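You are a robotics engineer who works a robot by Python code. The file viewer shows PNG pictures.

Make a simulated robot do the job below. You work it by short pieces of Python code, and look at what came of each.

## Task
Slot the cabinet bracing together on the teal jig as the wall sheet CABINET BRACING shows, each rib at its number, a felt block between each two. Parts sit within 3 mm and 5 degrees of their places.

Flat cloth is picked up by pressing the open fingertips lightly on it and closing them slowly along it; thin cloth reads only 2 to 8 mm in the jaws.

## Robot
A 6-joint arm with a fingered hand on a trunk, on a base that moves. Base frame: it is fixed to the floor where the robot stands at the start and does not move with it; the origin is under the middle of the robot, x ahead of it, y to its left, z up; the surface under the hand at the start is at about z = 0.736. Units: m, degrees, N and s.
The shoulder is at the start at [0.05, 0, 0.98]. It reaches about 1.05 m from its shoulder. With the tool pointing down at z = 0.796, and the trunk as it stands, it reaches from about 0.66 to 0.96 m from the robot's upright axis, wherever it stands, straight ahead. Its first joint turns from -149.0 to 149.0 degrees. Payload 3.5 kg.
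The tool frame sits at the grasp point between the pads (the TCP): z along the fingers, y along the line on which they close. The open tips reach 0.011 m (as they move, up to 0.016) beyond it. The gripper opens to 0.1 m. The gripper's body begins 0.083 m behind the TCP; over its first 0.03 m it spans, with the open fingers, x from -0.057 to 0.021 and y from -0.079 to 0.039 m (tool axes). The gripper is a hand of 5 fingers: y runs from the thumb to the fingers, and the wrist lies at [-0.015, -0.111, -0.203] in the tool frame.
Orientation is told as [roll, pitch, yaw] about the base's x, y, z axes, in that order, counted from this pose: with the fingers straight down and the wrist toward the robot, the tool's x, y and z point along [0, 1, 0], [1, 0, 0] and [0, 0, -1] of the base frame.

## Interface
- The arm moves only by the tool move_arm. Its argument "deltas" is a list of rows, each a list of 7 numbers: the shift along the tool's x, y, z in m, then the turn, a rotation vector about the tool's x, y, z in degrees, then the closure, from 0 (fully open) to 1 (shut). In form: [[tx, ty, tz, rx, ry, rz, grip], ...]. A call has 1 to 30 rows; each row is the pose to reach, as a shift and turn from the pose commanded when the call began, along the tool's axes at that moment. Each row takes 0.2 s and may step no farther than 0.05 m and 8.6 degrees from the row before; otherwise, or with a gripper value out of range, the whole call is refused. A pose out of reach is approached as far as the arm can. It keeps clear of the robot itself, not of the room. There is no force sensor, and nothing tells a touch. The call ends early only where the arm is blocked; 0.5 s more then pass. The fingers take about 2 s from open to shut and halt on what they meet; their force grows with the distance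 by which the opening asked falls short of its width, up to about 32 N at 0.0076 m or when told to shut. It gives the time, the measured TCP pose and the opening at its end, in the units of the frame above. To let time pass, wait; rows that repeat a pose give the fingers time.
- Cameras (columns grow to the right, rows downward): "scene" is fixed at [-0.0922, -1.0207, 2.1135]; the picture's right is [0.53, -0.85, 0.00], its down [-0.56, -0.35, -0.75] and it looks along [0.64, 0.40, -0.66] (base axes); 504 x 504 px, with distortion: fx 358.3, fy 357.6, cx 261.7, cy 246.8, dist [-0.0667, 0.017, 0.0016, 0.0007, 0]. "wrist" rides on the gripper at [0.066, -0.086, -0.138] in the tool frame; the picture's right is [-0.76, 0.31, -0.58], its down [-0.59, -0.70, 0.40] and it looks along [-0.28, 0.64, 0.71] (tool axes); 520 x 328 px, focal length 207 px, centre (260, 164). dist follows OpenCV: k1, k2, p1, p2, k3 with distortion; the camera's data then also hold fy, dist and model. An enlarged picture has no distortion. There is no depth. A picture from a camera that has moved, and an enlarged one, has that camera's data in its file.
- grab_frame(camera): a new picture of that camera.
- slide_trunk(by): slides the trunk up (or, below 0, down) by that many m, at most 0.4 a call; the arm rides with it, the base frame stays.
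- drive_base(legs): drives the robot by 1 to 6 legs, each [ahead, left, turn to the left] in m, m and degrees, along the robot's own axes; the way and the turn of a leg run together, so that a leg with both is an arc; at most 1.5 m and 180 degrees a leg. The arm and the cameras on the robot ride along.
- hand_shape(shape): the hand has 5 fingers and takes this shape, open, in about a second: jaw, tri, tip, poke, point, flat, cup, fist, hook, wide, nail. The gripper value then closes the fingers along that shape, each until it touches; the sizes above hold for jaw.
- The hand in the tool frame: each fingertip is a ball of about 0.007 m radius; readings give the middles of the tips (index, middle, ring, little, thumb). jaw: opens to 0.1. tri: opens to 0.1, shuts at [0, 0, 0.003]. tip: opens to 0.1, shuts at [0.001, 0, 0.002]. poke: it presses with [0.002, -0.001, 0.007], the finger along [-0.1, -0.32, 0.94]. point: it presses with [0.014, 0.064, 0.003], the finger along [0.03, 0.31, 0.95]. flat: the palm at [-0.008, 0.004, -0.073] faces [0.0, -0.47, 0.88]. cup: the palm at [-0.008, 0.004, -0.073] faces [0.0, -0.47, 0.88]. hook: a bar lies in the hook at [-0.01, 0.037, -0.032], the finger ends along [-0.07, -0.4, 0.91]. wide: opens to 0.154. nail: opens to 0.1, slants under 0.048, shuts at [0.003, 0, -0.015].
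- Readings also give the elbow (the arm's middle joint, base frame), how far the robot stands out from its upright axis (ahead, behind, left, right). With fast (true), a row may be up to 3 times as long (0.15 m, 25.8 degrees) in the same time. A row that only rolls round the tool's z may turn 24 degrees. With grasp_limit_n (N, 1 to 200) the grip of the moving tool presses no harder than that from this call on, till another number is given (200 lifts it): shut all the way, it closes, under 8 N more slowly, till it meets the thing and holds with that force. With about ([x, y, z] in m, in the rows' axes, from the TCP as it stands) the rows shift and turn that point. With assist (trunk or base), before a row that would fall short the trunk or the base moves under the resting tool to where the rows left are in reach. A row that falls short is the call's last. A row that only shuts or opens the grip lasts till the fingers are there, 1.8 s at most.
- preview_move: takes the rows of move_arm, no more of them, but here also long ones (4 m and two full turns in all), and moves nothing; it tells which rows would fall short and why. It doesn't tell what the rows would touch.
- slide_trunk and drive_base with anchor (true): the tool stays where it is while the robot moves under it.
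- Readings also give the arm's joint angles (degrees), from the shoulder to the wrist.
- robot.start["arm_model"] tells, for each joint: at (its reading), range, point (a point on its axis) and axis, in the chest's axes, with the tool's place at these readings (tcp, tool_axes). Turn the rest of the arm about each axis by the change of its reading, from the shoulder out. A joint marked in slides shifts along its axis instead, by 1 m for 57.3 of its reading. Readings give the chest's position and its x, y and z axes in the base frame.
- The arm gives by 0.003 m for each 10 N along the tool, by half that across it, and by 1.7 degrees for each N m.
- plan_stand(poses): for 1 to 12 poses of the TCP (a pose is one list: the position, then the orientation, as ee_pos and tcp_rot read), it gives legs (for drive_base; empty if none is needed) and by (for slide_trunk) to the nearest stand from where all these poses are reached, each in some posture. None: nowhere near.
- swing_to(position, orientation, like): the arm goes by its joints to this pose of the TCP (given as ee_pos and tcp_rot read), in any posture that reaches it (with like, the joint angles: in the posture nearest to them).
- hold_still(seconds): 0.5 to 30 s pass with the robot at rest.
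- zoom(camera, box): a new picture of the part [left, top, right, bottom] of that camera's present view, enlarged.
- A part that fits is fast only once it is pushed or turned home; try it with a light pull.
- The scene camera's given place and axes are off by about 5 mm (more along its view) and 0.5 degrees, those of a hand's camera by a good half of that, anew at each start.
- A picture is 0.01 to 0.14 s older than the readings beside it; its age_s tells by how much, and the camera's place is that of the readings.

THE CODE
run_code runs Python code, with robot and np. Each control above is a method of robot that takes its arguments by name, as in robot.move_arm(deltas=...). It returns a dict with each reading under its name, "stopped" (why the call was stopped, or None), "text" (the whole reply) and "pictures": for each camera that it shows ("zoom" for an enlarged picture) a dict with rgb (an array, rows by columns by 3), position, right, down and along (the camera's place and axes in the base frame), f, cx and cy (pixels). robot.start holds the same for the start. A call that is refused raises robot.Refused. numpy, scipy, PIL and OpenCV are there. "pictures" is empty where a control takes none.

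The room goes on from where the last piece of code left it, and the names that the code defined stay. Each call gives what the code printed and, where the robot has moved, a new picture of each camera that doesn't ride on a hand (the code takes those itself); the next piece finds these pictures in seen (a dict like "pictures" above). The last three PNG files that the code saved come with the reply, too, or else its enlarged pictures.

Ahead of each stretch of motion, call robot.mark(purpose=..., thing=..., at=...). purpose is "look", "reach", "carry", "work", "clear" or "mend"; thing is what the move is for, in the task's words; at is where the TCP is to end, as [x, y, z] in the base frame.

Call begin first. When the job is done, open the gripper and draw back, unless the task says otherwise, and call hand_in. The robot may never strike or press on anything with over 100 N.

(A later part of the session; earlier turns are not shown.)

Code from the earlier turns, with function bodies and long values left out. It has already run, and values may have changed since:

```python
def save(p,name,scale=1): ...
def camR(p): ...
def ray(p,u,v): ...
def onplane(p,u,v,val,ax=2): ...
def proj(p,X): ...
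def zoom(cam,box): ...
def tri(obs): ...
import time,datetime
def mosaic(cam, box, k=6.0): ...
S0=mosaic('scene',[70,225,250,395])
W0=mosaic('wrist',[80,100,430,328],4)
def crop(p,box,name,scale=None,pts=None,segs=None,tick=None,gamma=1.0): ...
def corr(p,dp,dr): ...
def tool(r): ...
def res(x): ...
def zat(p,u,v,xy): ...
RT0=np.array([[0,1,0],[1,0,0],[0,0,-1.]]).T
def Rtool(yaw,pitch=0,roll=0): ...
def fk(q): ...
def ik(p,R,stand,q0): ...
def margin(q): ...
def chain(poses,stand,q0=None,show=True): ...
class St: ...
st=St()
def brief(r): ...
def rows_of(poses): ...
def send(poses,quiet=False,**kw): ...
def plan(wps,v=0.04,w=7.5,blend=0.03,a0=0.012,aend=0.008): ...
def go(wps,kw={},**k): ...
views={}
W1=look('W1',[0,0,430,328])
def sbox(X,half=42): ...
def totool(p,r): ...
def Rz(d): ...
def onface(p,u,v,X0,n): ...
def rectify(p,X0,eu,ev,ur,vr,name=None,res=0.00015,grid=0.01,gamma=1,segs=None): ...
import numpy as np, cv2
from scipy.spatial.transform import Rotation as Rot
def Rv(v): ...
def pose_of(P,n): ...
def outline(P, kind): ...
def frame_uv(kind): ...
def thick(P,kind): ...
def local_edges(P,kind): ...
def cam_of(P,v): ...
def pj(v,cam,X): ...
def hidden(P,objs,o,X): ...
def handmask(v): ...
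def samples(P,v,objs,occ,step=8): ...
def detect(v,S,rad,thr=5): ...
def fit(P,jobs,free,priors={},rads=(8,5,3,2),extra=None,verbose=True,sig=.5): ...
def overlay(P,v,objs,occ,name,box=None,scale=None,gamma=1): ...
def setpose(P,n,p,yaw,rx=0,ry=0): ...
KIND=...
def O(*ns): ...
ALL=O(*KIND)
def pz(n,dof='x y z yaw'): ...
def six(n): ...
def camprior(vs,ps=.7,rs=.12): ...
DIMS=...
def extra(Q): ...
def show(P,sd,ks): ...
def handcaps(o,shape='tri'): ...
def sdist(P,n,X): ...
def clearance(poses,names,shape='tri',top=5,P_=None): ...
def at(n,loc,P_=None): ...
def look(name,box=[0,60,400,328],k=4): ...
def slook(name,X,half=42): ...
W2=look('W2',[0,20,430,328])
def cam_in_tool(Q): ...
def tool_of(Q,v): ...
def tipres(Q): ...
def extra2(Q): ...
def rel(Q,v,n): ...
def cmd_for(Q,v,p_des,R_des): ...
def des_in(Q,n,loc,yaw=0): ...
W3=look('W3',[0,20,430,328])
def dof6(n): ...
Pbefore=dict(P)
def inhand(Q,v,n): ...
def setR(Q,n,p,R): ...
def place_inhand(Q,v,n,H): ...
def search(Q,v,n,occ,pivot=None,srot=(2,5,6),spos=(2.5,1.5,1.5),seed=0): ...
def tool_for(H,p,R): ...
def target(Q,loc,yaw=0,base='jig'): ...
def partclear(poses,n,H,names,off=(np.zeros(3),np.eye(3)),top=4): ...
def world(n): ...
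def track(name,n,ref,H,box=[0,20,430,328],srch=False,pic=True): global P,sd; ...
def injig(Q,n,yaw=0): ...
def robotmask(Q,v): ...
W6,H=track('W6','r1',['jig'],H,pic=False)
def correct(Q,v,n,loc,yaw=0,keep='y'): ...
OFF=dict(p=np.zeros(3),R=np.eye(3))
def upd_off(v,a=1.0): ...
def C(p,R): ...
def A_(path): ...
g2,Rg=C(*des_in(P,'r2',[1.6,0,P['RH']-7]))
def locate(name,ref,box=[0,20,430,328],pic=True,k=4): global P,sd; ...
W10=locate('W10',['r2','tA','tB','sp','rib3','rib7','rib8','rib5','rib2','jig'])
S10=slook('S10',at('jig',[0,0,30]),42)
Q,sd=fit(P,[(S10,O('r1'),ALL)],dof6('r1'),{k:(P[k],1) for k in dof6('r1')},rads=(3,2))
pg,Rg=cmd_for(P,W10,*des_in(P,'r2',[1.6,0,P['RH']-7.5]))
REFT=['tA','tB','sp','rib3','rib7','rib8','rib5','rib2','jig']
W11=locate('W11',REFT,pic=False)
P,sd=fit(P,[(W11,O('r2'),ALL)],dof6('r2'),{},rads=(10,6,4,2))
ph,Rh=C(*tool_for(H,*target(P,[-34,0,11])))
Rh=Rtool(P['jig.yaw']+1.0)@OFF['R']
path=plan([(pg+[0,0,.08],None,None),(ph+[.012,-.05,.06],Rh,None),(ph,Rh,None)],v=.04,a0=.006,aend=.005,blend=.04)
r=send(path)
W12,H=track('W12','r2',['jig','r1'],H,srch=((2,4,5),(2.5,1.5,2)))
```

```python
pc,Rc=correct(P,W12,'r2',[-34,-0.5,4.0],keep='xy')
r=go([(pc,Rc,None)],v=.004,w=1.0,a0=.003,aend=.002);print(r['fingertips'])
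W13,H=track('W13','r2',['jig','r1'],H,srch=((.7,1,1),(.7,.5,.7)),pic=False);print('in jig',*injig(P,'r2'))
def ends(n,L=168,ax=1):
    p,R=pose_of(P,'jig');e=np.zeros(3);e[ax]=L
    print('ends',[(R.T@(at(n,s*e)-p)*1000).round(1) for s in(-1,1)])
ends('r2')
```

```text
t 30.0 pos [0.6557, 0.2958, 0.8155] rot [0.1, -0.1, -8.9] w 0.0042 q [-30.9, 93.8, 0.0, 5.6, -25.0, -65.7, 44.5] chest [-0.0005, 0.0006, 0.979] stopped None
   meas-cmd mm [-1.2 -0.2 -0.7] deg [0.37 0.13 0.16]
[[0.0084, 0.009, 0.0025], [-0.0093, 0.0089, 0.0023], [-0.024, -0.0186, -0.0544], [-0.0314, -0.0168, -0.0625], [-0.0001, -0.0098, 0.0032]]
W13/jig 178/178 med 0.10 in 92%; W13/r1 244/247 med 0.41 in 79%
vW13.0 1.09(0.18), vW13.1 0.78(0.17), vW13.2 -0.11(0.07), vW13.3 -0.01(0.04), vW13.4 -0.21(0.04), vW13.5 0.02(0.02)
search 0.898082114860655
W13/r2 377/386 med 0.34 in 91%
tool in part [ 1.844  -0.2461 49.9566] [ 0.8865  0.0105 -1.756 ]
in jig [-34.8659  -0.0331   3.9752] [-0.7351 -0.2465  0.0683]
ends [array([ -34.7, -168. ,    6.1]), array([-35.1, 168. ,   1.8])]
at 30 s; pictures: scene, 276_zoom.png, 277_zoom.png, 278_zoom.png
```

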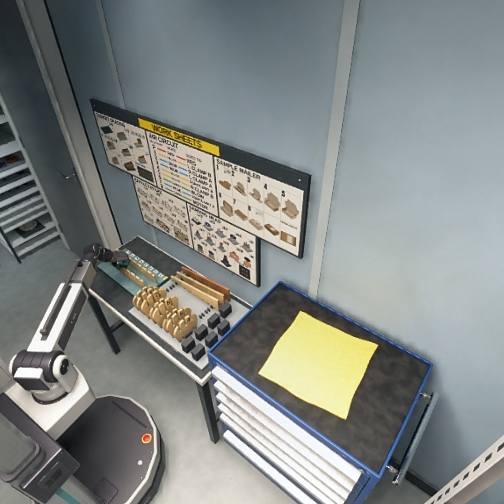

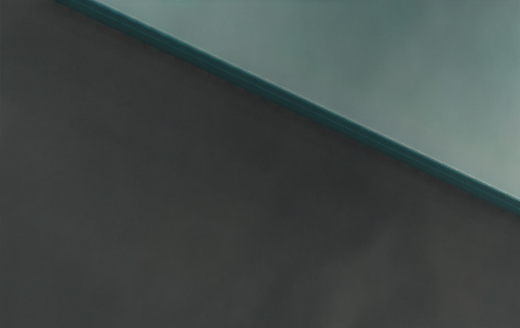

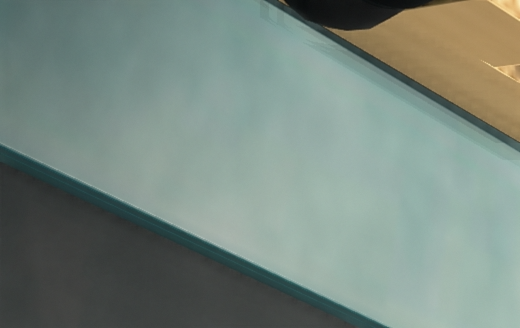

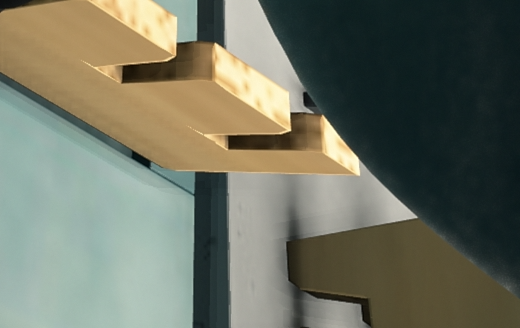

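```python
p1,R1=correct(P,W13,'r2',[-33.9,0,2.6],keep='xy')
p15,R15=correct(P,W13,'r2',[-33.9,0,-2.5],keep='xy')
p2,R2=correct(P,W13,'r2',[-34,0,-8.3],keep='y')
r=send([(p1,R1,1),((p1+p15)/2,R1,1),(p15,R15,1),((p15+p2)/2,R2,1),(p2,R2,1)]);print(r['fingertips'])
W14,H=track('W14','r2',['jig','r1'],H,srch=((.7,1,1),(.7,.7,2)));print('in jig',*injig(P,'r2'));ends('r2')
```

```text
t 31.3 pos [0.6591, 0.2944, 0.803] rot [0.8, -0.2, -8.8] w 0.0047 q [-30.5, 92.6, 0.0, 5.6, -24.6, -64.0, 44.9] chest [-0.0007, 0.0005, 0.979] stopped None
   meas-cmd mm [ 1.4 -0.9 -1. ] deg [0.31 0.01 0.33]
[[0.0084, 0.009, 0.0025], [-0.0093, 0.0089, 0.0023], [-0.0224, -0.0193, -0.0553], [-0.0314, -0.0168, -0.0625], [-0.0006, -0.01, 0.0027]]
W14/jig 162/165 med 0.17 in 92%; W14/r1 255/261 med 0.41 in 75%
vW14.0 0.74(0.17), vW14.1 0.21(0.17), vW14.2 -1.05(0.06), vW14.3 -0.02(0.04), vW14.4 -0.16(0.05), vW14.5 0.02(0.02)
search 0.8511887454267667
W14/r2 348/357 med 0.32 in 89%
tool in part [ 1.9031 -0.4306 49.6806] [ 0.8055 -2.0434 -1.7236]
in jig [-33.5162   0.0733  -7.5723] [0.1195 1.7958 0.0321]
ends [array([ -33.4, -167.9,   -7.9]), array([-33.6, 168.1,  -7.2])]
at 31 s; pictures: scene, z1.png
```

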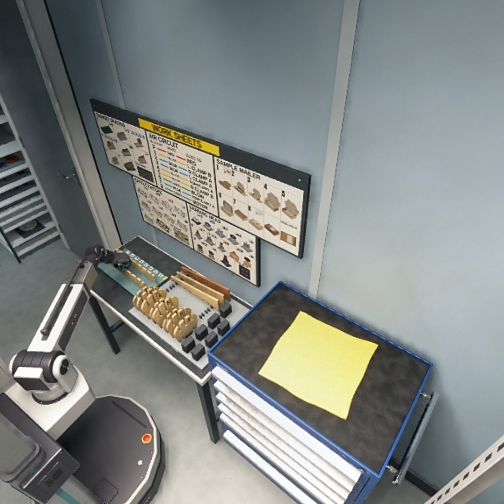

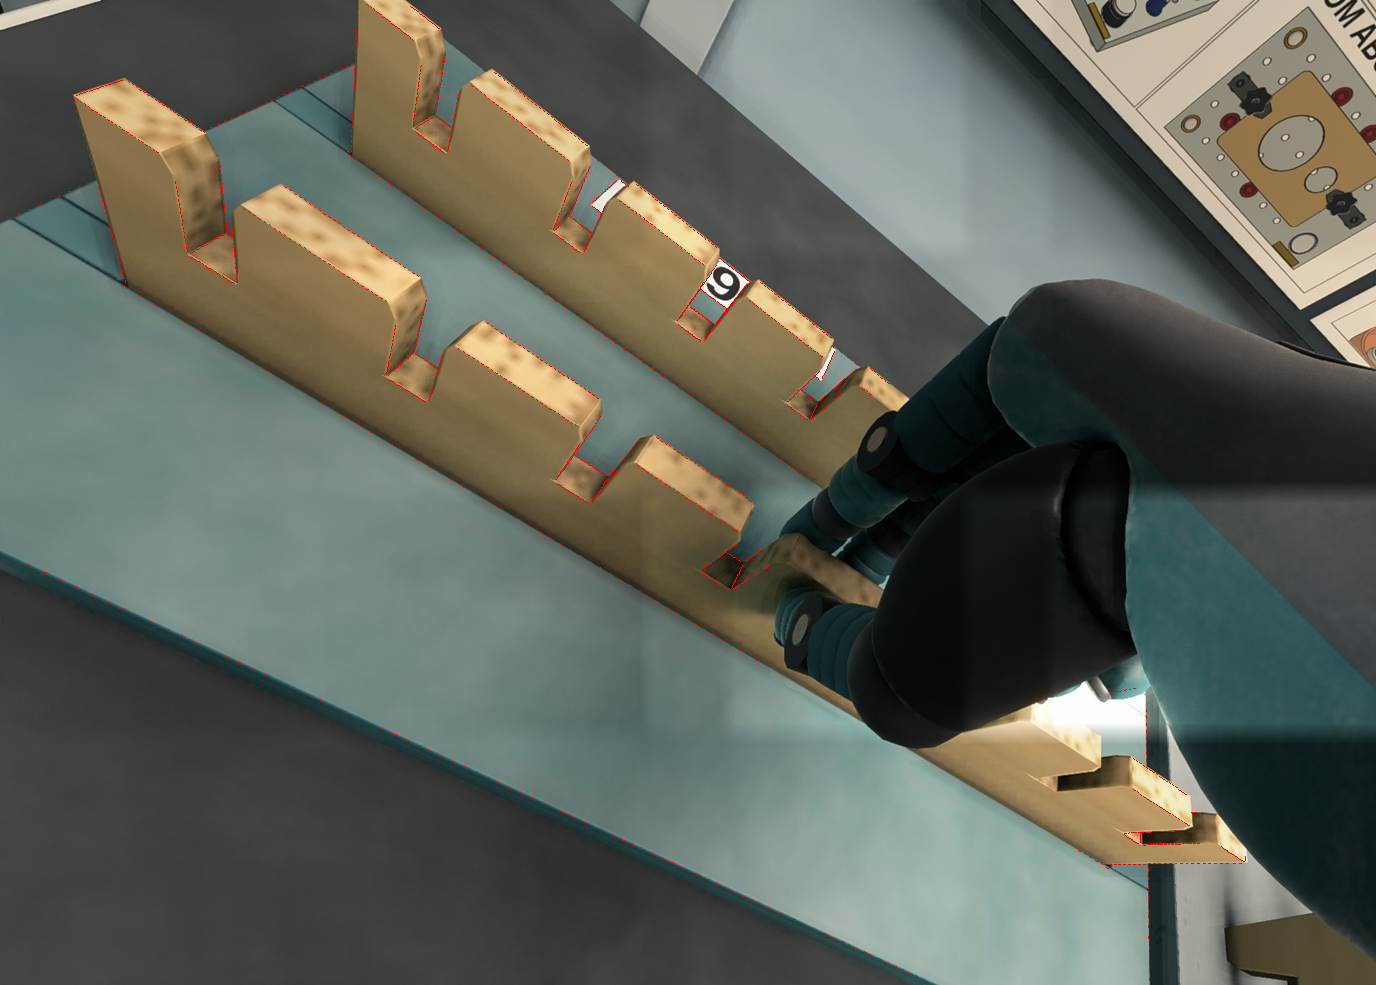

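```python
robot.mark(purpose='clear',thing='second bottom rail',at=(st.p+[0,0,.2]).round(4).tolist())
r=send([(st.p,st.R,.79)])
r=robot.slide_trunk(by=0.21);brief(r);st.r=r;st.p=st.p+[0,0,.21];print(np.array(r['ee_pos'])-st.p)
setR(P,'r2',*target(P,[-33.7,0,-7.7]))
def ribH(k): return P['H0']+P['dH']*k
def ribgrasp(k,depth=10,lat=1.3):
    return des_in(P,'rib%d'%k,[-17,lat,ribH(k)-2-depth],90)
g,Rg=C(*ribgrasp(8))
robot.mark(purpose='reach',thing='rib 8',at=g.round(4).tolist())
path=plan([(g+[0,0.02,.09],Rg,.78),(g+[0,0,.032],Rg,.78)],blend=.04,w=8.2,v=.045)
clearance(A_(path),list(KIND));print(len(path))
pv=robot.preview_move(deltas=[[float(x) for x in row] for row in rows_of(path)]);print(pv['text'])
```

```text
t 33.0 pos [0.6592, 0.2942, 0.8029] rot [0.7, -0.2, -8.9] w 0.0199 q [-30.5, 92.6, 0.0, 5.6, -24.7, -64.0, 44.9] chest [-0.0006, 0.0006, 0.979] stopped None
   meas-cmd mm [ 1.5 -1.1 -1.1] deg [0.21 0.02 0.23]
t 35.9 pos [0.6596, 0.2949, 1.0127] rot [0.7, -0.2, -8.9] w 0.0199 q [-30.6, 92.8, 0.0, 5.6, -24.7, -64.3, 44.8] chest [-0.0011, 0.0017, 1.186] stopped None
[ 0.0019 -0.0004 -0.0013]
clear mm: [('rib8', 'middle', 14.7), ('rib8', 'thumb', 15.1), ('rib8', 'index', 17.7), ('rib8', 'thumb1', 38.7), ('rib3', 'middle', 43.1)]
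16
would fall short: row 6, 7, 8, 9, 10, 11 (row 6: joint 3 at its end (1 is at the shoulder); short by 0.031 m and 7.0 degrees; another posture of the arm reaches the last pose; with assist the robot looks for a place from which the rows are in reach)
fingertips at the last pose, as now bent (base frame): [[0.532, -0.087, 0.916], [0.548, -0.09, 0.916], [0.559, -0.126, 0.961], [0.569, -0.126, 0.969], [0.536, -0.125, 0.917]]
at 36 s; pictures: scene
```

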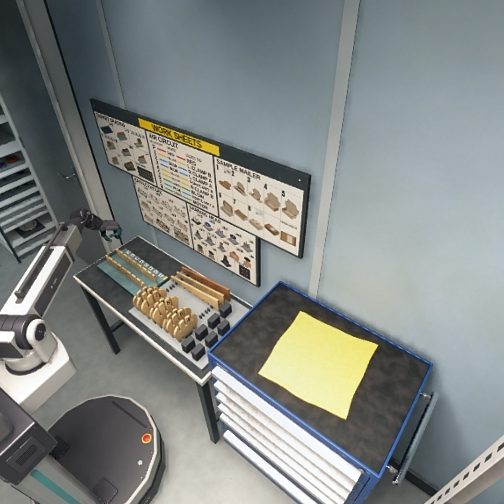

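```python
def reach(path,chest=None):
    c=np.array(st.r['chest position'] if chest is None else chest);sh=c+Rz(st.r['robot x, y, heading'][2])@[.0507,-.0014,0];L=[];W=[]
    for p,R,g in path:
        w=p+R@[-.015,-.111,-.203];d=w-sh;L.append(np.linalg.norm(d));W.append(np.degrees(np.arccos(d@(R@[0.0,.6,.8])/L[-1])))
    print('boom %.3f..%.3f (0.480..0.811), wrist bend %.0f..%.0f (115)'%(min(L),max(L),min(W),max(W)))
def preview(path):
    for i in range(0,min(len(path),30),30): print(robot.preview_move(deltas=[[float(x) for x in row] for row in rows_of(path[:30])])['text'].split('\n')[0])
path=plan([(np.array([.625,.06,1.0]),Rtool(62)@OFF['R'],.78),(g+[0.004,0.01,.075],Rg,.78),(g+[0,0,.032],Rg,.78)],blend=.05,w=8.2,v=.045)
reach(path);clearance(A_(path),list(KIND));print(len(path));preview(path)
```

```text
boom 0.510..0.571 (0.480..0.811), wrist bend 56..97 (115)
clear mm: [('rib8', 'middle', 14.7), ('rib8', 'thumb', 15.1), ('rib8', 'index', 17.7), ('rib8', 'thumb1', 38.7), ('rib3', 'middle', 43.1)]
17
every row is in reach
at 36 s; pictures: scene
```

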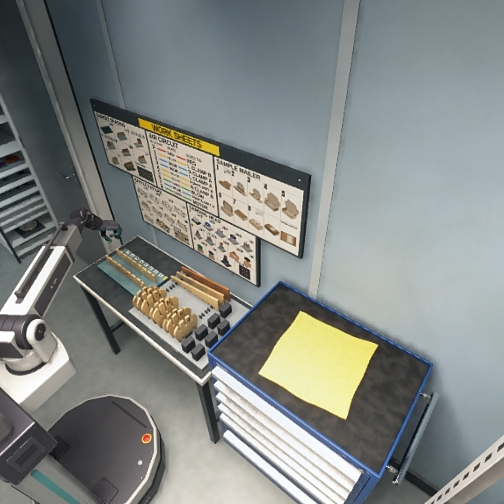

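```python
r=send(path);print(r['fingertips'])
RIBS=['rib%d'%k for k in range(1,9)]
W15=locate('W15',RIBS+['jig','tA','tB','sp'],box=[0,0,430,328]);print(rel(P,W15,'rib8'))
```

```text
t 39.7 pos [0.5363, -0.1072, 0.9213] rot [-0.1, -0.5, 84.0] w 0.0203 q [24.2, 83.2, 0.0, 3.5, 35.6, -95.5, -108.7] chest [-0.0008, 0.0018, 1.1866] stopped None
   meas-cmd mm [-0.3 -1.8  0.2] deg [0.23 0.12 0.08]
[[0.0081, 0.0179, 0.0044], [-0.0084, 0.0179, 0.0042], [-0.0227, -0.017, -0.0415], [-0.0341, -0.0157, -0.0487], [-0.0001, -0.0191, 0.0022]]
W15/rib1 126/132 med 0.30 in 90%; W15/rib2 29/29 med 0.27 in 86%; W15/rib3 65/69 med 0.25 in 94%; W15/rib5 33/34 med 0.39 in 88%; W15/rib6 38/38 med 0.30 in 89%; W15/rib7 59/62 med 0.20 in 97%; W15/rib8 117/129 med 0.62 in 82%; W15/jig 50/51 med 0.08 in 100%; W15/tA 25/25 med 0.17 in 100%; W15/tB 16/16 med 0.36 in 100%; W15/sp 43/43 med 0.36 in 100%
vW15.0 2.17(0.18), vW15.1 -1.04(0.11), vW15.2 3.30(0.11), vW15.3 -0.01(0.02), vW15.4 -0.12(0.03), vW15.5 0.01(0.02)
(array([-17.1625,   4.3499, 161.0705]), array([-0.108 , -0.6528, 90.2441]))
at 40 s; pictures: scene, z1.png
```

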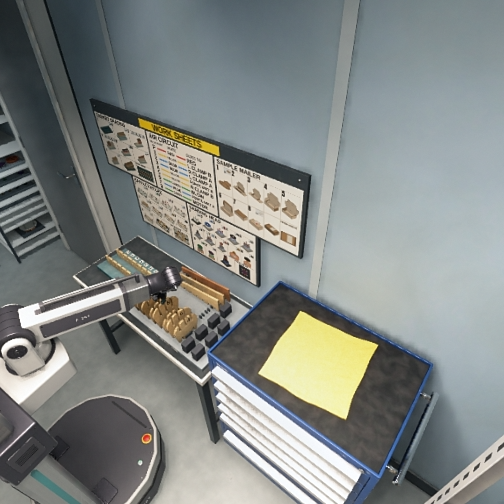

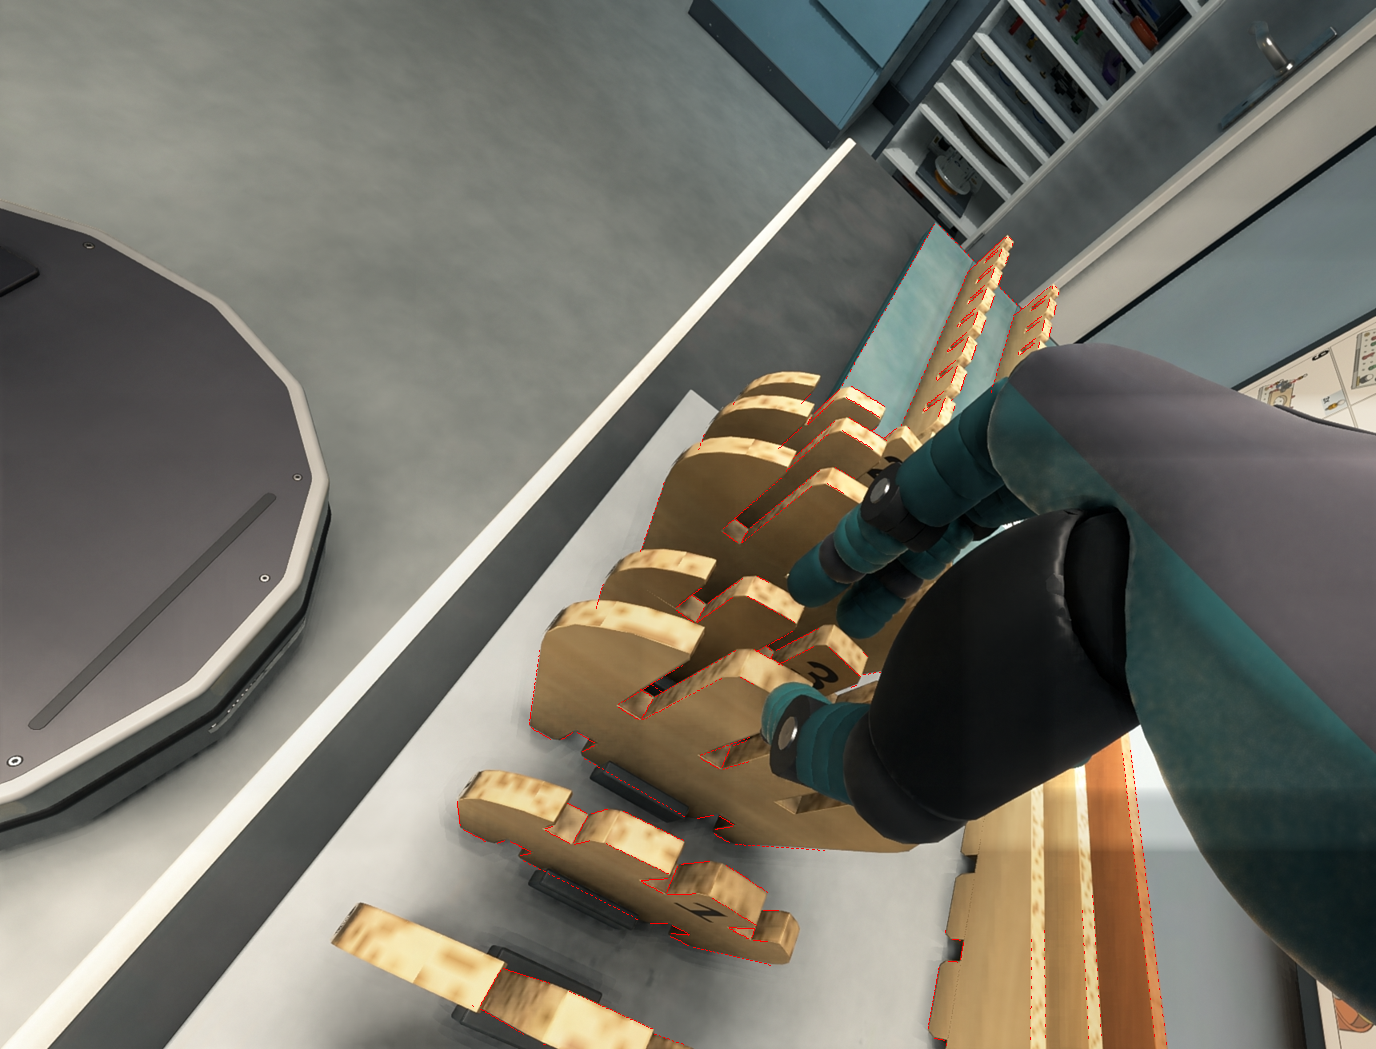

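```python
KIND2=dict(KIND);KIND2.update(r1t='rail',r2t='rail')
for k in 'x y z yaw'.split():
    P['r1t.'+k]=Pbefore['r1.'+k];P['r2t.'+k]=Pbefore['r2.'+k]
rest=[n for n in KIND if n not in('r1','r2')]
T0=O(*rest)+[('r1t','rail'),('r2t','rail')];T1=O(*rest)+[('r2t','rail')]
def frozen(v,n,tag):
    nm=n+tag
    return nm
jobs=[(S0,T0,T0),(W0,T0,T0),(W1,T0,T0),(W2,T0,T0),(W10,T1,T1),(W15,O(*rest),ALL)]
# views over the jig with a held rail: its own pose is free in each
for v,n,hold in ((W6,'r1','hA'),(W13,'r2','hB')):
    Hh={'hA':([1.1826,1.4469,56.0842],[-1.8345,-3.524,2.995]),'hB':([1.844,-0.2461,49.9566],[0.8865,0.0105,-1.756])}[hold]
    p,R=tool_of(P,v);Rq=R@RT0.T@Rot.from_euler('xyz',Hh[1],degrees=True).as_matrix().T;setR(P,hold,p-Rq@np.array(Hh[0])/1000,Rq)
    ob=O('jig')+[(hold,'rail')];jobs.append((v,ob,ob+(O('r1') if hold=='hB' else [])))
vs=['W0','W1','W2','W10','W15','W6','W13']
tp=[n for n in rest if n!='jig']+['r1t','r2t']
def extra3(Q): return [(Q[n+'.z']-Q['r1t.z'])/.05 for n in tp]+[(Q[n+'.yaw']%180-Q['r1t.yaw']%180)/.3 for n in tp]+[x*.7 for x in tipres(Q)]
free=six('cs')+six('cw')+sum([six('v'+v) for v in vs],[])+DIMS+['LZ']+pz('jig')+sum([pz(n) for n in tp],[])+dof6('hA')+dof6('hB')
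pr=camprior(vs,.8,.1);pr.update({k:(P[k],2) for k in DIMS});pr['pitch']=(42,.02);pr['LZ']=(.2,.2)
rj={n:(injig(P,n)) for n in('r1','r2')}
t=time.time();P,sd=fit(P,jobs,free,pr,extra=extra3,rads=(3,2,2),verbose=False);print(time.time()-t)
for n,(pos,e) in rj.items():
    p,R=pose_of(P,'jig');setR(P,n,p+R@pos/1000,R@Rot.from_euler('xyz',e,degrees=True).as_matrix())
show(P,sd,DIMS+['LZ'])
for n in['cs','cw']+['v'+v for v in vs]: show(P,sd,six(n))
for n in('jig','sp','rib8'): show(P,sd,pz(n))
print((np.array(tipres(P))*5).round(1));print(rel(P,W15,'rib8'));print(cam_in_tool(P)[0])
def asview(Q,v):
    c,R=cam_of(Q,v);q=dict(v);q['position']=c;q['right'],q['down'],q['along']=R;return q
p,R=pose_of(P,'rib8');rectify(asview(P,W15),p-R[:,1]*P['T']/2000,R[:,0],R[:,2],(-.08,.08),(-.005,.15),'z1.png',segs=outline(P,'rib8')[:,:2]/1000)
p,R=pose_of(P,'rib4');rectify(asview(P,S0),p-R[:,1]*P['T']/2000,R[:,0],R[:,2],(-.08,.08),(-.005,.15),'z2.png',segs=outline(P,'rib4')[:,:2]/1000)
```

```text
7.216033458709717
RL 336.01(0.16), SW 9.88(0.03), RH 57.57(0.08), RS 31.86(0.07), ND 14.08(0.11), NW 9.81(0.11), topH0 30.73(0.10), topH1 78.53(0.17), spineH0 38.61(0.18), spineH1 86.57(0.27), H0 94.01(0.32), dH 6.08(0.11), W0 61.84(0.43), dW 1.20(0.24), Z0 45.63(1.84), dZ 4.73(1.01), GS 68.01(0.06), FW 51.96(0.08), BS 25.55(0.19), TS 71.46(0.12), BW 9.85(0.02), BL 52.24(0.11), BH 52.62(0.10), BT 28.72(0.16), T 9.21(0.02), JW 189.35(0.13), JL 379.95(0.21), GW 10.82(0.05), GL 337.84(0.30), LX0 72.91(0.08), LX1 93.14(0.08), LW 20.20(0.06), pitch 42.01(0.02), LZ 0.65(0.08)
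cs.0 -3.29(1.93), cs.1 1.29(1.65), cs.2 -1.86(1.42), cs.3 0.28(0.05), cs.4 0.19(0.07), cs.5 0.23(0.06)
cw.0 -0.13(0.52), cw.1 1.94(0.52), cw.2 4.14(1.02), cw.3 0.10(0.06), cw.4 -0.52(0.05), cw.5 0.05(0.07)
vW0.0 -0.03(0.49), vW0.1 -0.04(0.51), vW0.2 0.43(0.43), vW0.3 -0.03(0.06), vW0.4 0.03(0.05), vW0.5 0.04(0.04)
vW1.0 -0.25(0.36), vW1.1 -0.66(0.37), vW1.2 0.43(0.32), vW1.3 -0.02(0.05), vW1.4 0.13(0.05), vW1.5 -0.02(0.04)
vW2.0 -0.39(0.36), vW2.1 0.09(0.40), vW2.2 -0.64(0.38), vW2.3 0.01(0.04), vW2.4 0.01(0.04), vW2.5 -0.00(0.04)
vW10.0 1.35(0.36), vW10.1 0.36(0.43), vW10.2 -0.15(0.37), vW10.3 0.07(0.04), vW10.4 -0.02(0.05), vW10.5 -0.04(0.04)
vW15.0 0.57(0.54), vW15.1 0.25(0.66), vW15.2 1.11(0.56), vW15.3 -0.05(0.05), vW15.4 -0.04(0.05), vW15.5 0.03(0.05)
vW6.0 -0.24(0.42), vW6.1 0.88(0.40), vW6.2 -1.00(0.37), vW6.3 0.00(0.06), vW6.4 -0.10(0.07), vW6.5 -0.04(0.05)
vW13.0 0.20(0.43), vW13.1 0.10(0.43), vW13.2 0.15(0.36), vW13.3 -0.01(0.06), vW13.4 -0.04(0.07), vW13.5 0.03(0.05)
jig.x 691.00(0.71), jig.y 289.00(0.52), jig.z 760.03(1.04), jig.yaw -7.27(0.08)
sp.x 819.49(0.60), sp.y -116.65(0.56), sp.z 758.67(1.04), sp.yaw 173.73(0.10)
rib8.x 554.49(0.58), rib8.y -110.66(0.52), rib8.z 758.67(1.04), rib8.yaw -6.31(0.10)
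[-1.3  1.3 -3.7 -2.8 -2.1 -4.5 -6.6 -0.3 -6.5 -0.6 -1.4 -6.  -4.  -3.8  4.2  2.4]
(array([-18.8545,   2.7277, 163.1962]), array([-0.1671, -0.6753, 90.3375]))
[ 0.0623 -0.0852 -0.1348]
at 40 s; pictures: z1.png, z2.png
```

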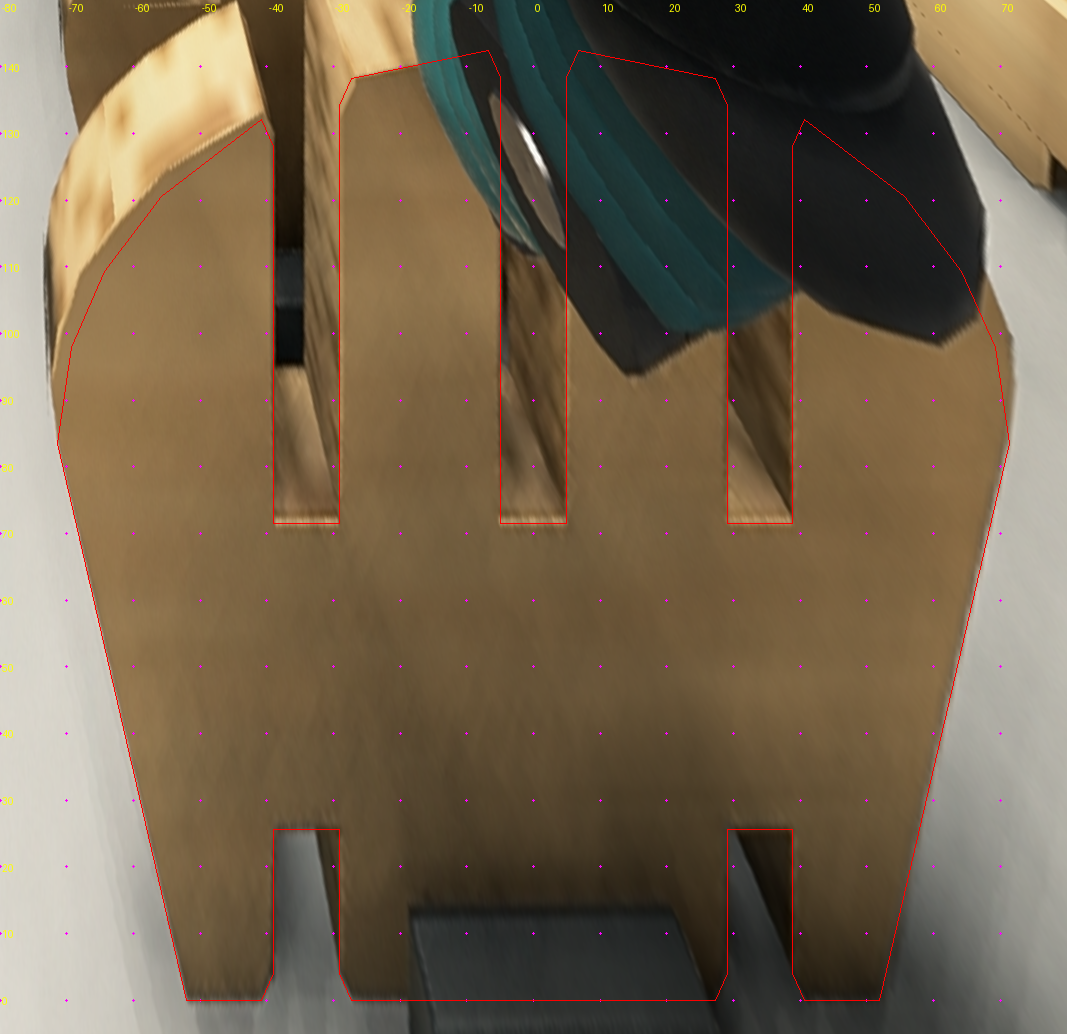

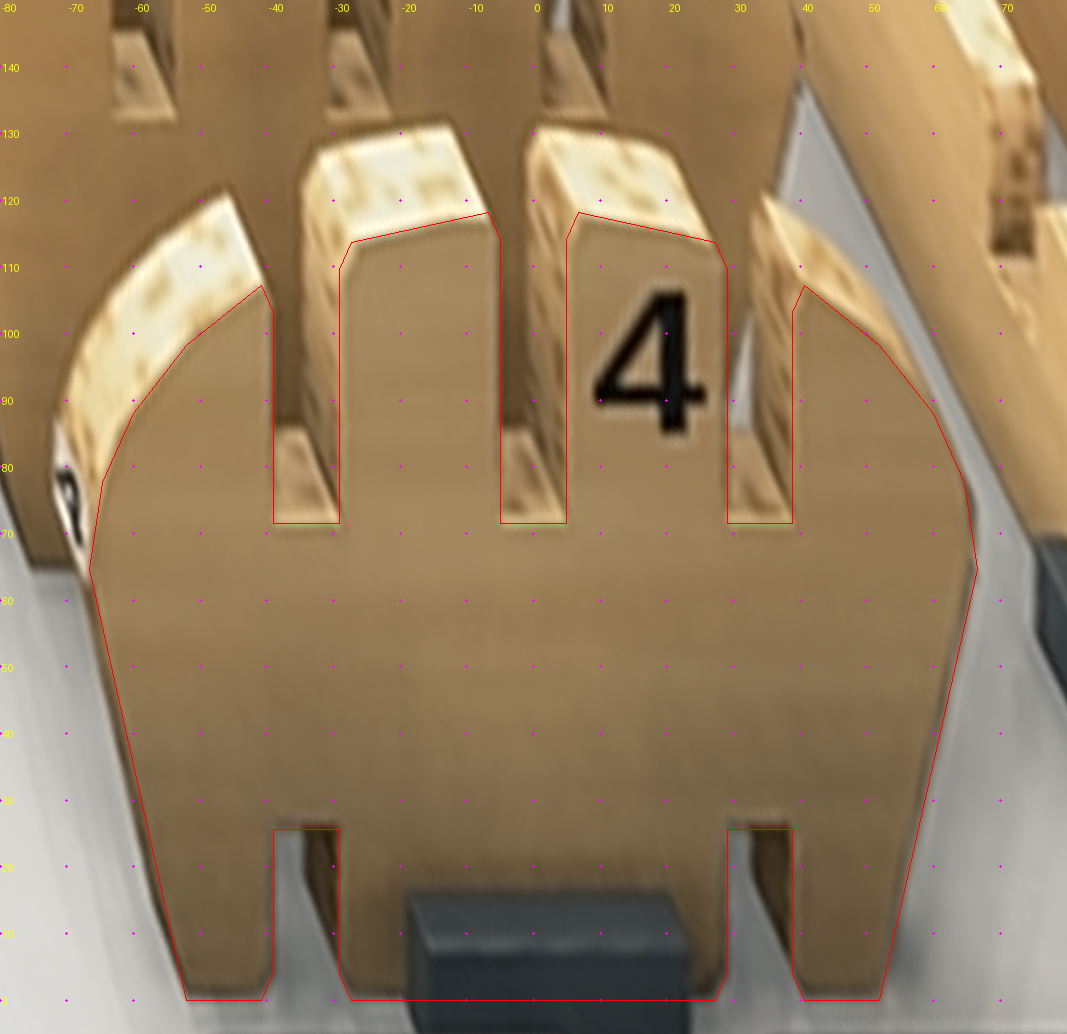

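```python
def ribgrasp(k,depth=9,lat=0.2): return des_in(P,'rib%d'%k,[-17,lat,ribH(k)-2-depth],90)
def descend_pinch(v,pose,lim=14,g0=None):
    pg,Rg=cmd_for(P,v,*pose)
    path=plan([(np.r_[pg[:2],st.p[2]-.010],Rg,None),(pg,Rg,None)],v=.015,a0=.008,aend=.005,blend=.005)
    r=send(path)
    r=send([(pg,Rg,1.0)]*3,grasp_limit_n=lim); print(r['fingertips'])
    return pg,Rg
pg,Rg=descend_pinch(W15,ribgrasp(8))
BOXR=[90,40,400,328]
W16=locate('W16',[n for n in RIBS if n!='rib8']+['jig','tA','tB','sp'],box=BOXR,pic=False)
P,sd=fit(P,[(W16,O('rib8'),ALL)],dof6('rib8'),{},rads=(10,6,4,2));show(P,sd,dof6('rib8'));print(rel(P,W16,'rib8'))
H=inhand(P,W16,'rib8')
overlay(P,W16,ALL,ALL,'z1.png',box=[100,300,1000,1100])
```

```text
t 40.9 pos [0.5392, -0.1094, 0.8886] rot [0.1, 0.2, 83.7] w 0.0203 q [24.2, 80.0, 0.0, 3.9, 34.8, -92.4, -110.2] chest [-0.0008, 0.0018, 1.1866] stopped None
   meas-cmd mm [ 1.  -1.3 -1. ] deg [0.21 0.15 0.12]
t 42.8 pos [0.5385, -0.1081, 0.8901] rot [0.1, 0.2, 83.7] w 0.0063 q [24.2, 80.0, 0.0, 3.9, 34.8, -92.4, -110.2] chest [-0.0008, 0.0018, 1.1866] stopped None
   meas-cmd mm [ 0.3 -0.   0.5] deg [0.21 0.15 0.12]
[[0.0086, 0.0096, 0.0028], [-0.0098, 0.0083, 0.0045], [-0.0234, -0.0194, -0.0516], [-0.032, -0.0182, -0.0602], [0.0002, -0.0101, 0.0017]]
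W16/rib1 136/150 med 0.23 in 92%; W16/rib2 34/34 med 0.19 in 91%; W16/rib3 23/27 med 0.20 in 87%; W16/rib5 36/37 med 0.24 in 89%; W16/rib6 36/38 med 0.34 in 81%; W16/rib7 66/67 med 0.20 in 88%; W16/jig 56/56 med 0.08 in 100%; W16/tA 30/30 med 0.32 in 100%; W16/tB 38/39 med 0.57 in 97%; W16/sp 22/22 med 0.44 in 100%
vW16.0 0.48(0.16), vW16.1 -0.98(0.10), vW16.2 0.23(0.10), vW16.3 -0.10(0.02), vW16.4 -0.03(0.03), vW16.5 0.08(0.02)
W16/rib8 100/108 med 0.19 in 89%
rib8.x 554.64(0.15), rib8.y -110.41(0.15), rib8.z 758.08(0.53), rib8.yaw -8.05(0.09), rib8.rx 0.57(0.10), rib8.ry 0.14(0.09)
(array([-16.8931,   0.1719, 131.3441]), array([-0.2245,  0.6224, 91.5901]))
at 43 s; pictures: scene, z1.png
```

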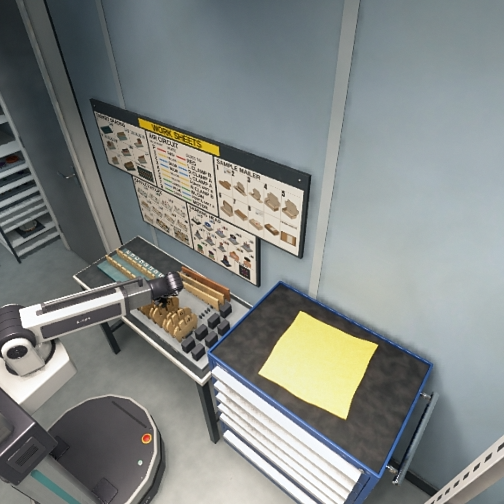

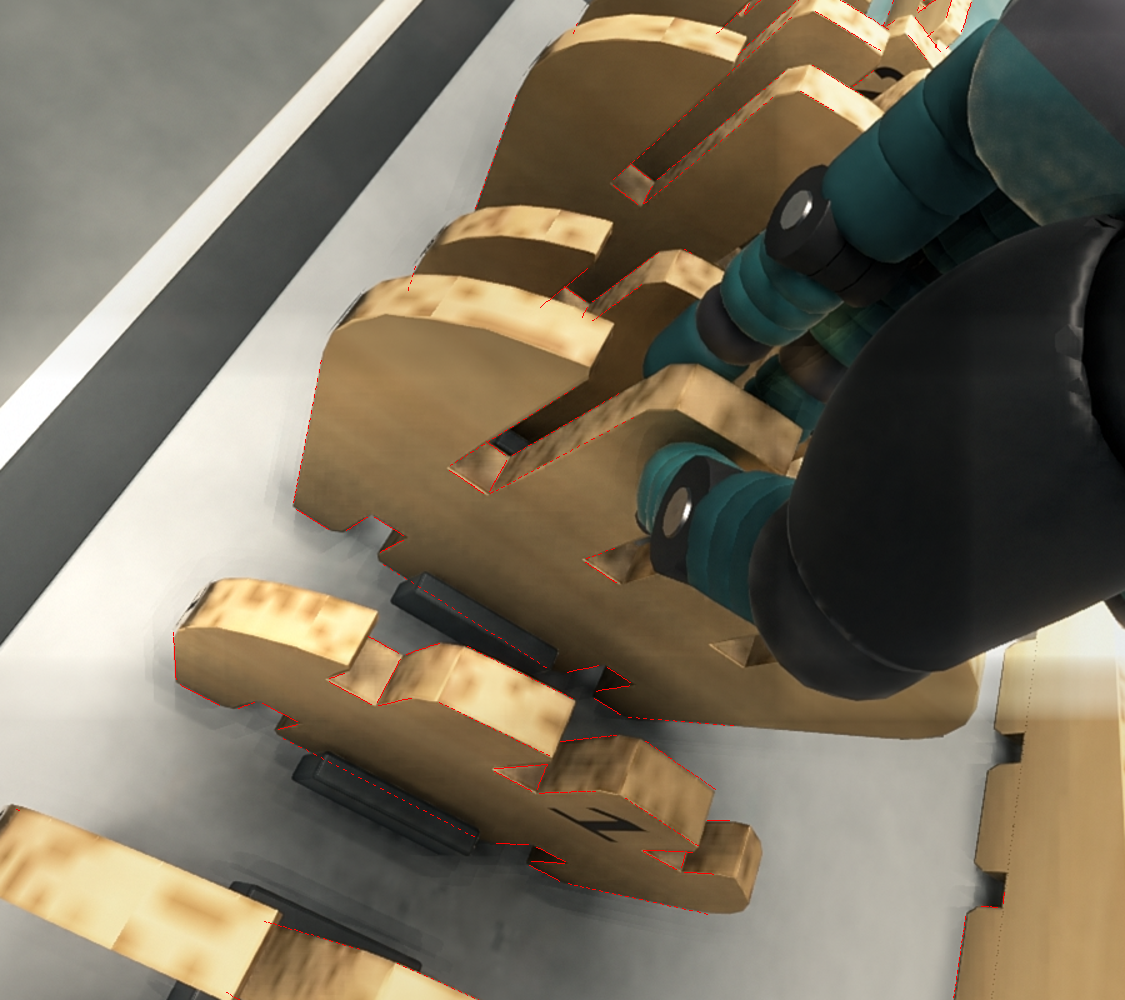

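```python
def ribY(k): return (k-4.5)*42.0
def carry_rib(k,H,ztop,via=None,hover=60):
    n='rib%d'%k
    ph,_=C(*tool_for(H,*target(P,[0,ribY(k),hover])))
    Hy=rel(P,views[sorted([v for v in views if v[0]=='W'],key=lambda s:int(s[1:]))[-1]],n)[1][2]-90
    Rh=Rtool(P['jig.yaw']+90+np.clip(Hy,-2,2))@OFF['R']
    ph=at('jig',[0,ribY(k),hover])-Rh@OFF['R'].T@[-17e-3,0,-rel_z(H)]*1 if False else ph
    return ph,Rh
def hover_pose(k,grip_z,hover=60,yawb=1.0):
    p,R=des_in(P,'jig',[-17,ribY(k),hover+grip_z],90+yawb);return C(p,R)
upd_off(W16)
ph,Rh=hover_pose(8,131.3,yawb=1.5)
robot.mark(purpose='carry',thing='rib 8',at=(ph-[0,0,.06]).round(4).tolist())
path=plan([(pg+[0,0,.158],None,None),(np.array([.60,.06,pg[2]+.158]),None,None),(ph+[-.005,-.02,.04],Rh,None),(ph,Rh,None)],v=.045,a0=.007,aend=.005,blend=.025)
def check(path,n,H,skip=3,shape='tri'):
    print(len(path),'rows');reach(path);partclear(A_(path[skip:]),n,H,list(KIND));clearance(A_(path[skip:]),world(n),shape)
check(path,'rib8',H)
r=send(path);print(r['fingertips'])
W17,H=track('W17','rib8',['jig','r1','r2'],H,box=BOXR,srch=((3,3,3),(1.5,1.5,2)));print('in jig',*injig(P,'rib8'))
```

```text
22 rows
boom 0.537..0.726 (0.480..0.811), wrist bend 69..105 (115)
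part clear mm: [('r1', 10.1), ('r2', 10.3), ('rib7', 21.2), ('rib3', 31.1)]
clear mm: [('rib3', 'middle', 97.2), ('rib7', 'middle', 97.7), ('rib3', 'index', 99.1), ('rib7', 'index', 99.5), ('rib6', 'thumb', 101.5)]
t 44.7 pos [0.5392, -0.1075, 1.0082] rot [0.1, 0.2, 83.7] w 0.0059 q [24.1, 92.5, 0.0, 3.4, 35.8, -102.5, -102.7] chest [-0.0008, 0.0018, 1.1866] stopped None
   meas-cmd mm [-153.6 -545.6   56.8] deg [ 0.16  0.06 -0.57]
[[0.0086, 0.0096, 0.0028], [-0.0078, 0.0087, 0.0038], [-0.0234, -0.0199, -0.0549], [-0.0311, -0.0171, -0.0614], [0.0002, -0.0101, 0.0017]]
W17/jig 60/60 med 0.07 in 100%; W17/r1 31/31 med 0.25 in 100%; W17/r2 69/72 med 0.19 in 94%
vW17.0 0.45(0.96), vW17.1 -0.68(1.04), vW17.2 0.70(1.10), vW17.3 -0.02(0.10), vW17.4 0.08(0.10), vW17.5 -0.02(0.11)
search 0.851892475630857
W17/rib8 112/115 med 0.16 in 93%
tool in part [-16.4997   0.1203 129.8762] [-1.354  -1.3003 91.9904]
in jig [ -87.6402 -416.9055  118.0985] [-1.4248  1.2357 -1.231 ]
at 45 s; pictures: scene, z1.png
```

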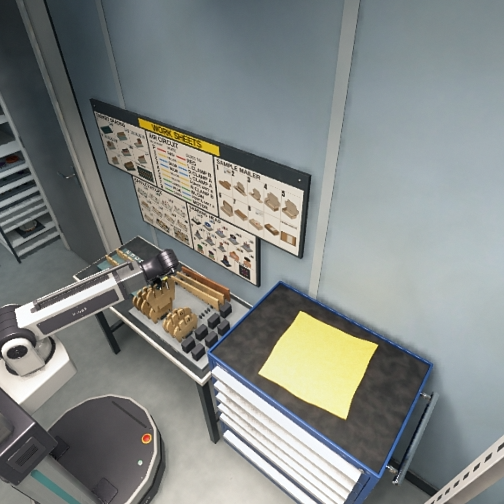

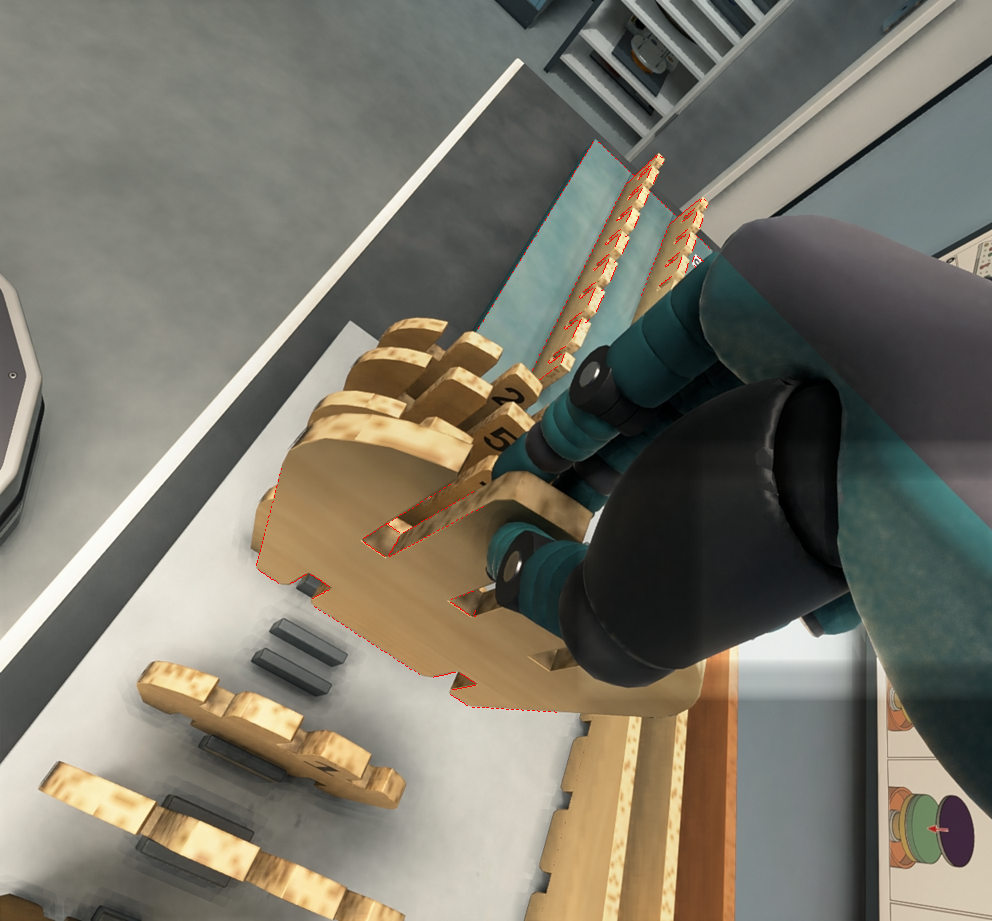

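```python
print(r['text']); print([k for k in r]); print(np.array([p for p,_,_ in path[:8]]))
```

```text
clock: 44.7
ee_pos: [0.5392, -0.1075, 1.0082]
tcp_rot: [0.1, 0.2, 83.7]
gripper_width: 0.0059
shape: tri
fingertips: [[0.0086, 0.0096, 0.0028], [-0.0078, 0.0087, 0.0038], [-0.0234, -0.0199, -0.0549], [-0.0311, -0.0171, -0.0614], [0.0002, -0.0101, 0.0017]]
joint angles: [24.1, 92.5, 0.0, 3.4, 35.8, -102.5, -102.7]
elbow: [0.4523, -0.1771, 1.2048]
out of reach, approached as far as the arm can: row 5 (row 5: the arm would meet the robot's body; short by 0.009 m and 0.0 degrees)
joints allow a turn about the tool's z of: [0.0, -20.0]
trunk travel left (down, up): [-0.685, 0.025]
robot x, y, heading: [-0.0004, 0.0046, -0.0]
stands out: [0.604, 0.31, 0.31, 0.31]
chest position: [-0.0008, 0.0018, 1.1866]
chest axes: [[1.0, 0.0, 0.0007], [0.0, 1.0, -0.0002], [-0.0007, 0.0002, 1.0]]
['stopped', 'text', 'clock', 'ee_pos', 'tcp_rot', 'gripper_width', 'shape', 'fingertips', 'joint angles', 'elbow', 'out of reach, approached as far as the arm can', "joints allow a turn about the tool's z of", 'trunk travel left (down, up)', 'robot x, y, heading', 'stands out', 'chest position', 'chest axes', 'pictures']
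[[ 0.5382 -0.1081  0.8965]
 [ 0.5382 -0.1081  0.9124]
 [ 0.5382 -0.1081  0.9382]
 [ 0.5382 -0.1081  0.9746]
 [ 0.5382 -0.1081  1.019 ]
 [ 0.5439 -0.0924  1.0467]
 [ 0.559  -0.0515  1.0476]
 [ 0.5743 -0.0099  1.0476]]
at 45 s; pictures: none, as the robot has not moved
```

```python
def send(poses,quiet=False,**kw):
    for i in range(0,len(poses),30):
        ch=poses[i:i+30];rows=[[float(v) for v in row] for row in rows_of(ch)]
        if len(ch)>4:
            tx=robot.preview_move(deltas=rows)['text']
            if not tx.startswith('every row is in reach'): raise RuntimeError('not sent: '+tx)
        r=robot.move_arm(deltas=rows,**kw)
        st.p,st.R,st.g=np.array(ch[-1][0],float),ch[-1][1],ch[-1][2]; st.r=r; st.log.append({k:v for k,v in r.items() if k!='pictures'})
        if r['stopped'] or any('out of reach' in k for k in r) or np.linalg.norm(np.array(r['ee_pos'])-st.p)>.02:
            print('STOPPED',r['text']); st.p,st.R=tool(r); raise RuntimeError('stopped')
    if not quiet: brief(r); print('   meas-cmd mm',((np.array(r['ee_pos'])-st.p)*1000).round(1),'deg',np.degrees(Rot.from_matrix(tool(r)[1]@st.R.T).as_rotvec()).round(2))
    return r
pv=robot.preview_move(deltas=[[0,0,0,0,0,0,1]]);print(pv['text'])
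st.p=np.array([0.5382,-0.1081,1.010]);st.R=Rg
print(st.p+np.array(st.r['fingertips'])@st.R.T)
W17['cmd']=(st.p.copy(),st.R.copy())
# aim with the measured hang of the rib
ph,Rh=C(*tool_for(H,*target(P,[0,ribY(8),60])))
print(ph,Rot.from_matrix(Rh@RT0.T).as_euler('xyz',degrees=True))
def aim(H,k,hover=60):
    # turn the hand for yaw and in-plane tilt; the lean is left to hang
    Rq=H[1];e=Rot.from_matrix(Rq.T@RT0.T).as_euler('xyz',degrees=True)
    pt,Rt=target(P,[0,ribY(k),hover]);Rt=Rt@Rot.from_euler('x',-e[0]*0+0,degrees=True).as_matrix()
    return C(*tool_for(H,pt,Rt))
path=plan([(np.array([.61,-.095,1.04]),None,None),(np.array([.66,.06,1.035]),None,None),(ph+[-.005,-.02,.04],Rh,None),(ph,Rh,None)],v=.045,a0=.01,aend=.005,blend=.035)
check(path,'rib8',H,skip=0);preview(path)
```

```text
every row is in reach
fingertips at the last pose, as now bent (base frame): [[0.534, -0.098, 1.006], [0.549, -0.101, 1.005], [0.561, -0.131, 1.064], [0.571, -0.129, 1.071], [0.539, -0.119, 1.007]]
[[ 0.5307 -0.0976  1.0071]
 [ 0.5469 -0.1004  1.0062]
 [ 0.5592 -0.1301  1.0651]
 [ 0.5672 -0.1281  1.0716]
 [ 0.5369 -0.1181  1.0084]]
[0.6933 0.4382 0.95  ] [-1.3315 -0.9503 84.7523]
19 rows
boom 0.546..0.721 (0.480..0.811), wrist bend 68..103 (115)
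part clear mm: [('r1', 10.5), ('r2', 10.5), ('rib7', 17.8), ('rib5', 30.4)]
clear mm: [('rib7', 'middle', 127.3), ('rib7', 'index', 127.8), ('r2', 'index', 129.0), ('r2', 'thumb', 129.4), ('r2', 'middle', 130.6)]
would fall short: row 1, 2, 3, 4, 5, 6, 7, 8, 9, 10, 11, 12, 13, 14, 15, 16, 17, 18, 19 (row 1: the arm would meet the robot's body; short by 0.01 m and 0.0 degrees; another posture of the arm reaches the last pose; with assist the robot looks for a place from which the rows are in reach)
at 45 s; pictures: scene
```

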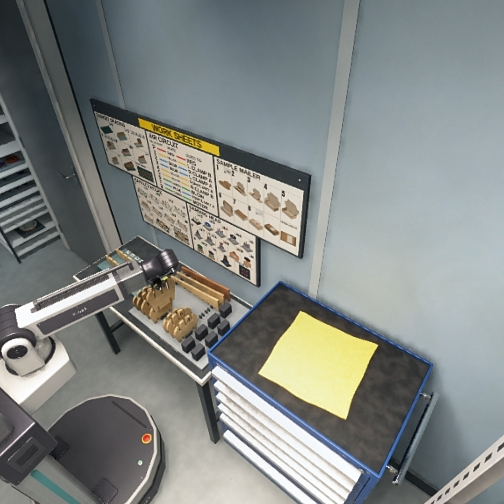

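```python
st.p=st.p+[.002,-.0007,-.001]
path=plan([(np.array([.665,-.10,1.005]),None,None),(np.array([.68,.10,1.0]),None,None),(ph+[-.003,-.02,.035],Rh,None),(ph,Rh,None)],v=.045,a0=.01,aend=.005,blend=.05)
check(path,'rib8',H,skip=0)
r=send(path);print(r['fingertips'])
W18,H=track('W18','rib8',['jig','r1','r2'],H,box=BOXR,srch=((2,2,2),(1.5,1.5,2)));print('in jig',*injig(P,'rib8'))
```

```text
20 rows
boom 0.549..0.721 (0.480..0.811), wrist bend 68..102 (115)
part clear mm: [('r1', 10.5), ('r2', 10.5), ('rib7', 10.5), ('rib5', 17.1)]
clear mm: [('rib7', 'index', 121.2), ('rib7', 'middle', 122.3), ('rib7', 'thumb', 124.7), ('rib3', 'index', 128.6), ('r2', 'index', 129.0)]
Traceback (most recent call last):
  File "code43", line 5, in <module>
    r=send(path);print(r['fingertips'])
  File "code42", line 7, in send
    if not tx.startswith('every row is in reach'): raise RuntimeError('not sent: '+tx)
                                                   ^^^^^^^^^^^^^^^^^^^^^^^^^^^^^^^^^^^
RuntimeError: not sent: would fall short: row 2 (row 2: the arm would meet the robot's body; short by 0.013 m and 0.0 degrees; another posture of the arm reaches the last pose; with assist the robot looks for a place from which the rows are in reach)
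fingertips at the last pose, as now bent (base frame): [[0.687, 0.449, 0.947], [0.702, 0.447, 0.947], [0.713, 0.416, 1.005], [0.722, 0.418, 1.013], [0.693, 0.429, 0.948]]
at 45 s; pictures: scene
```

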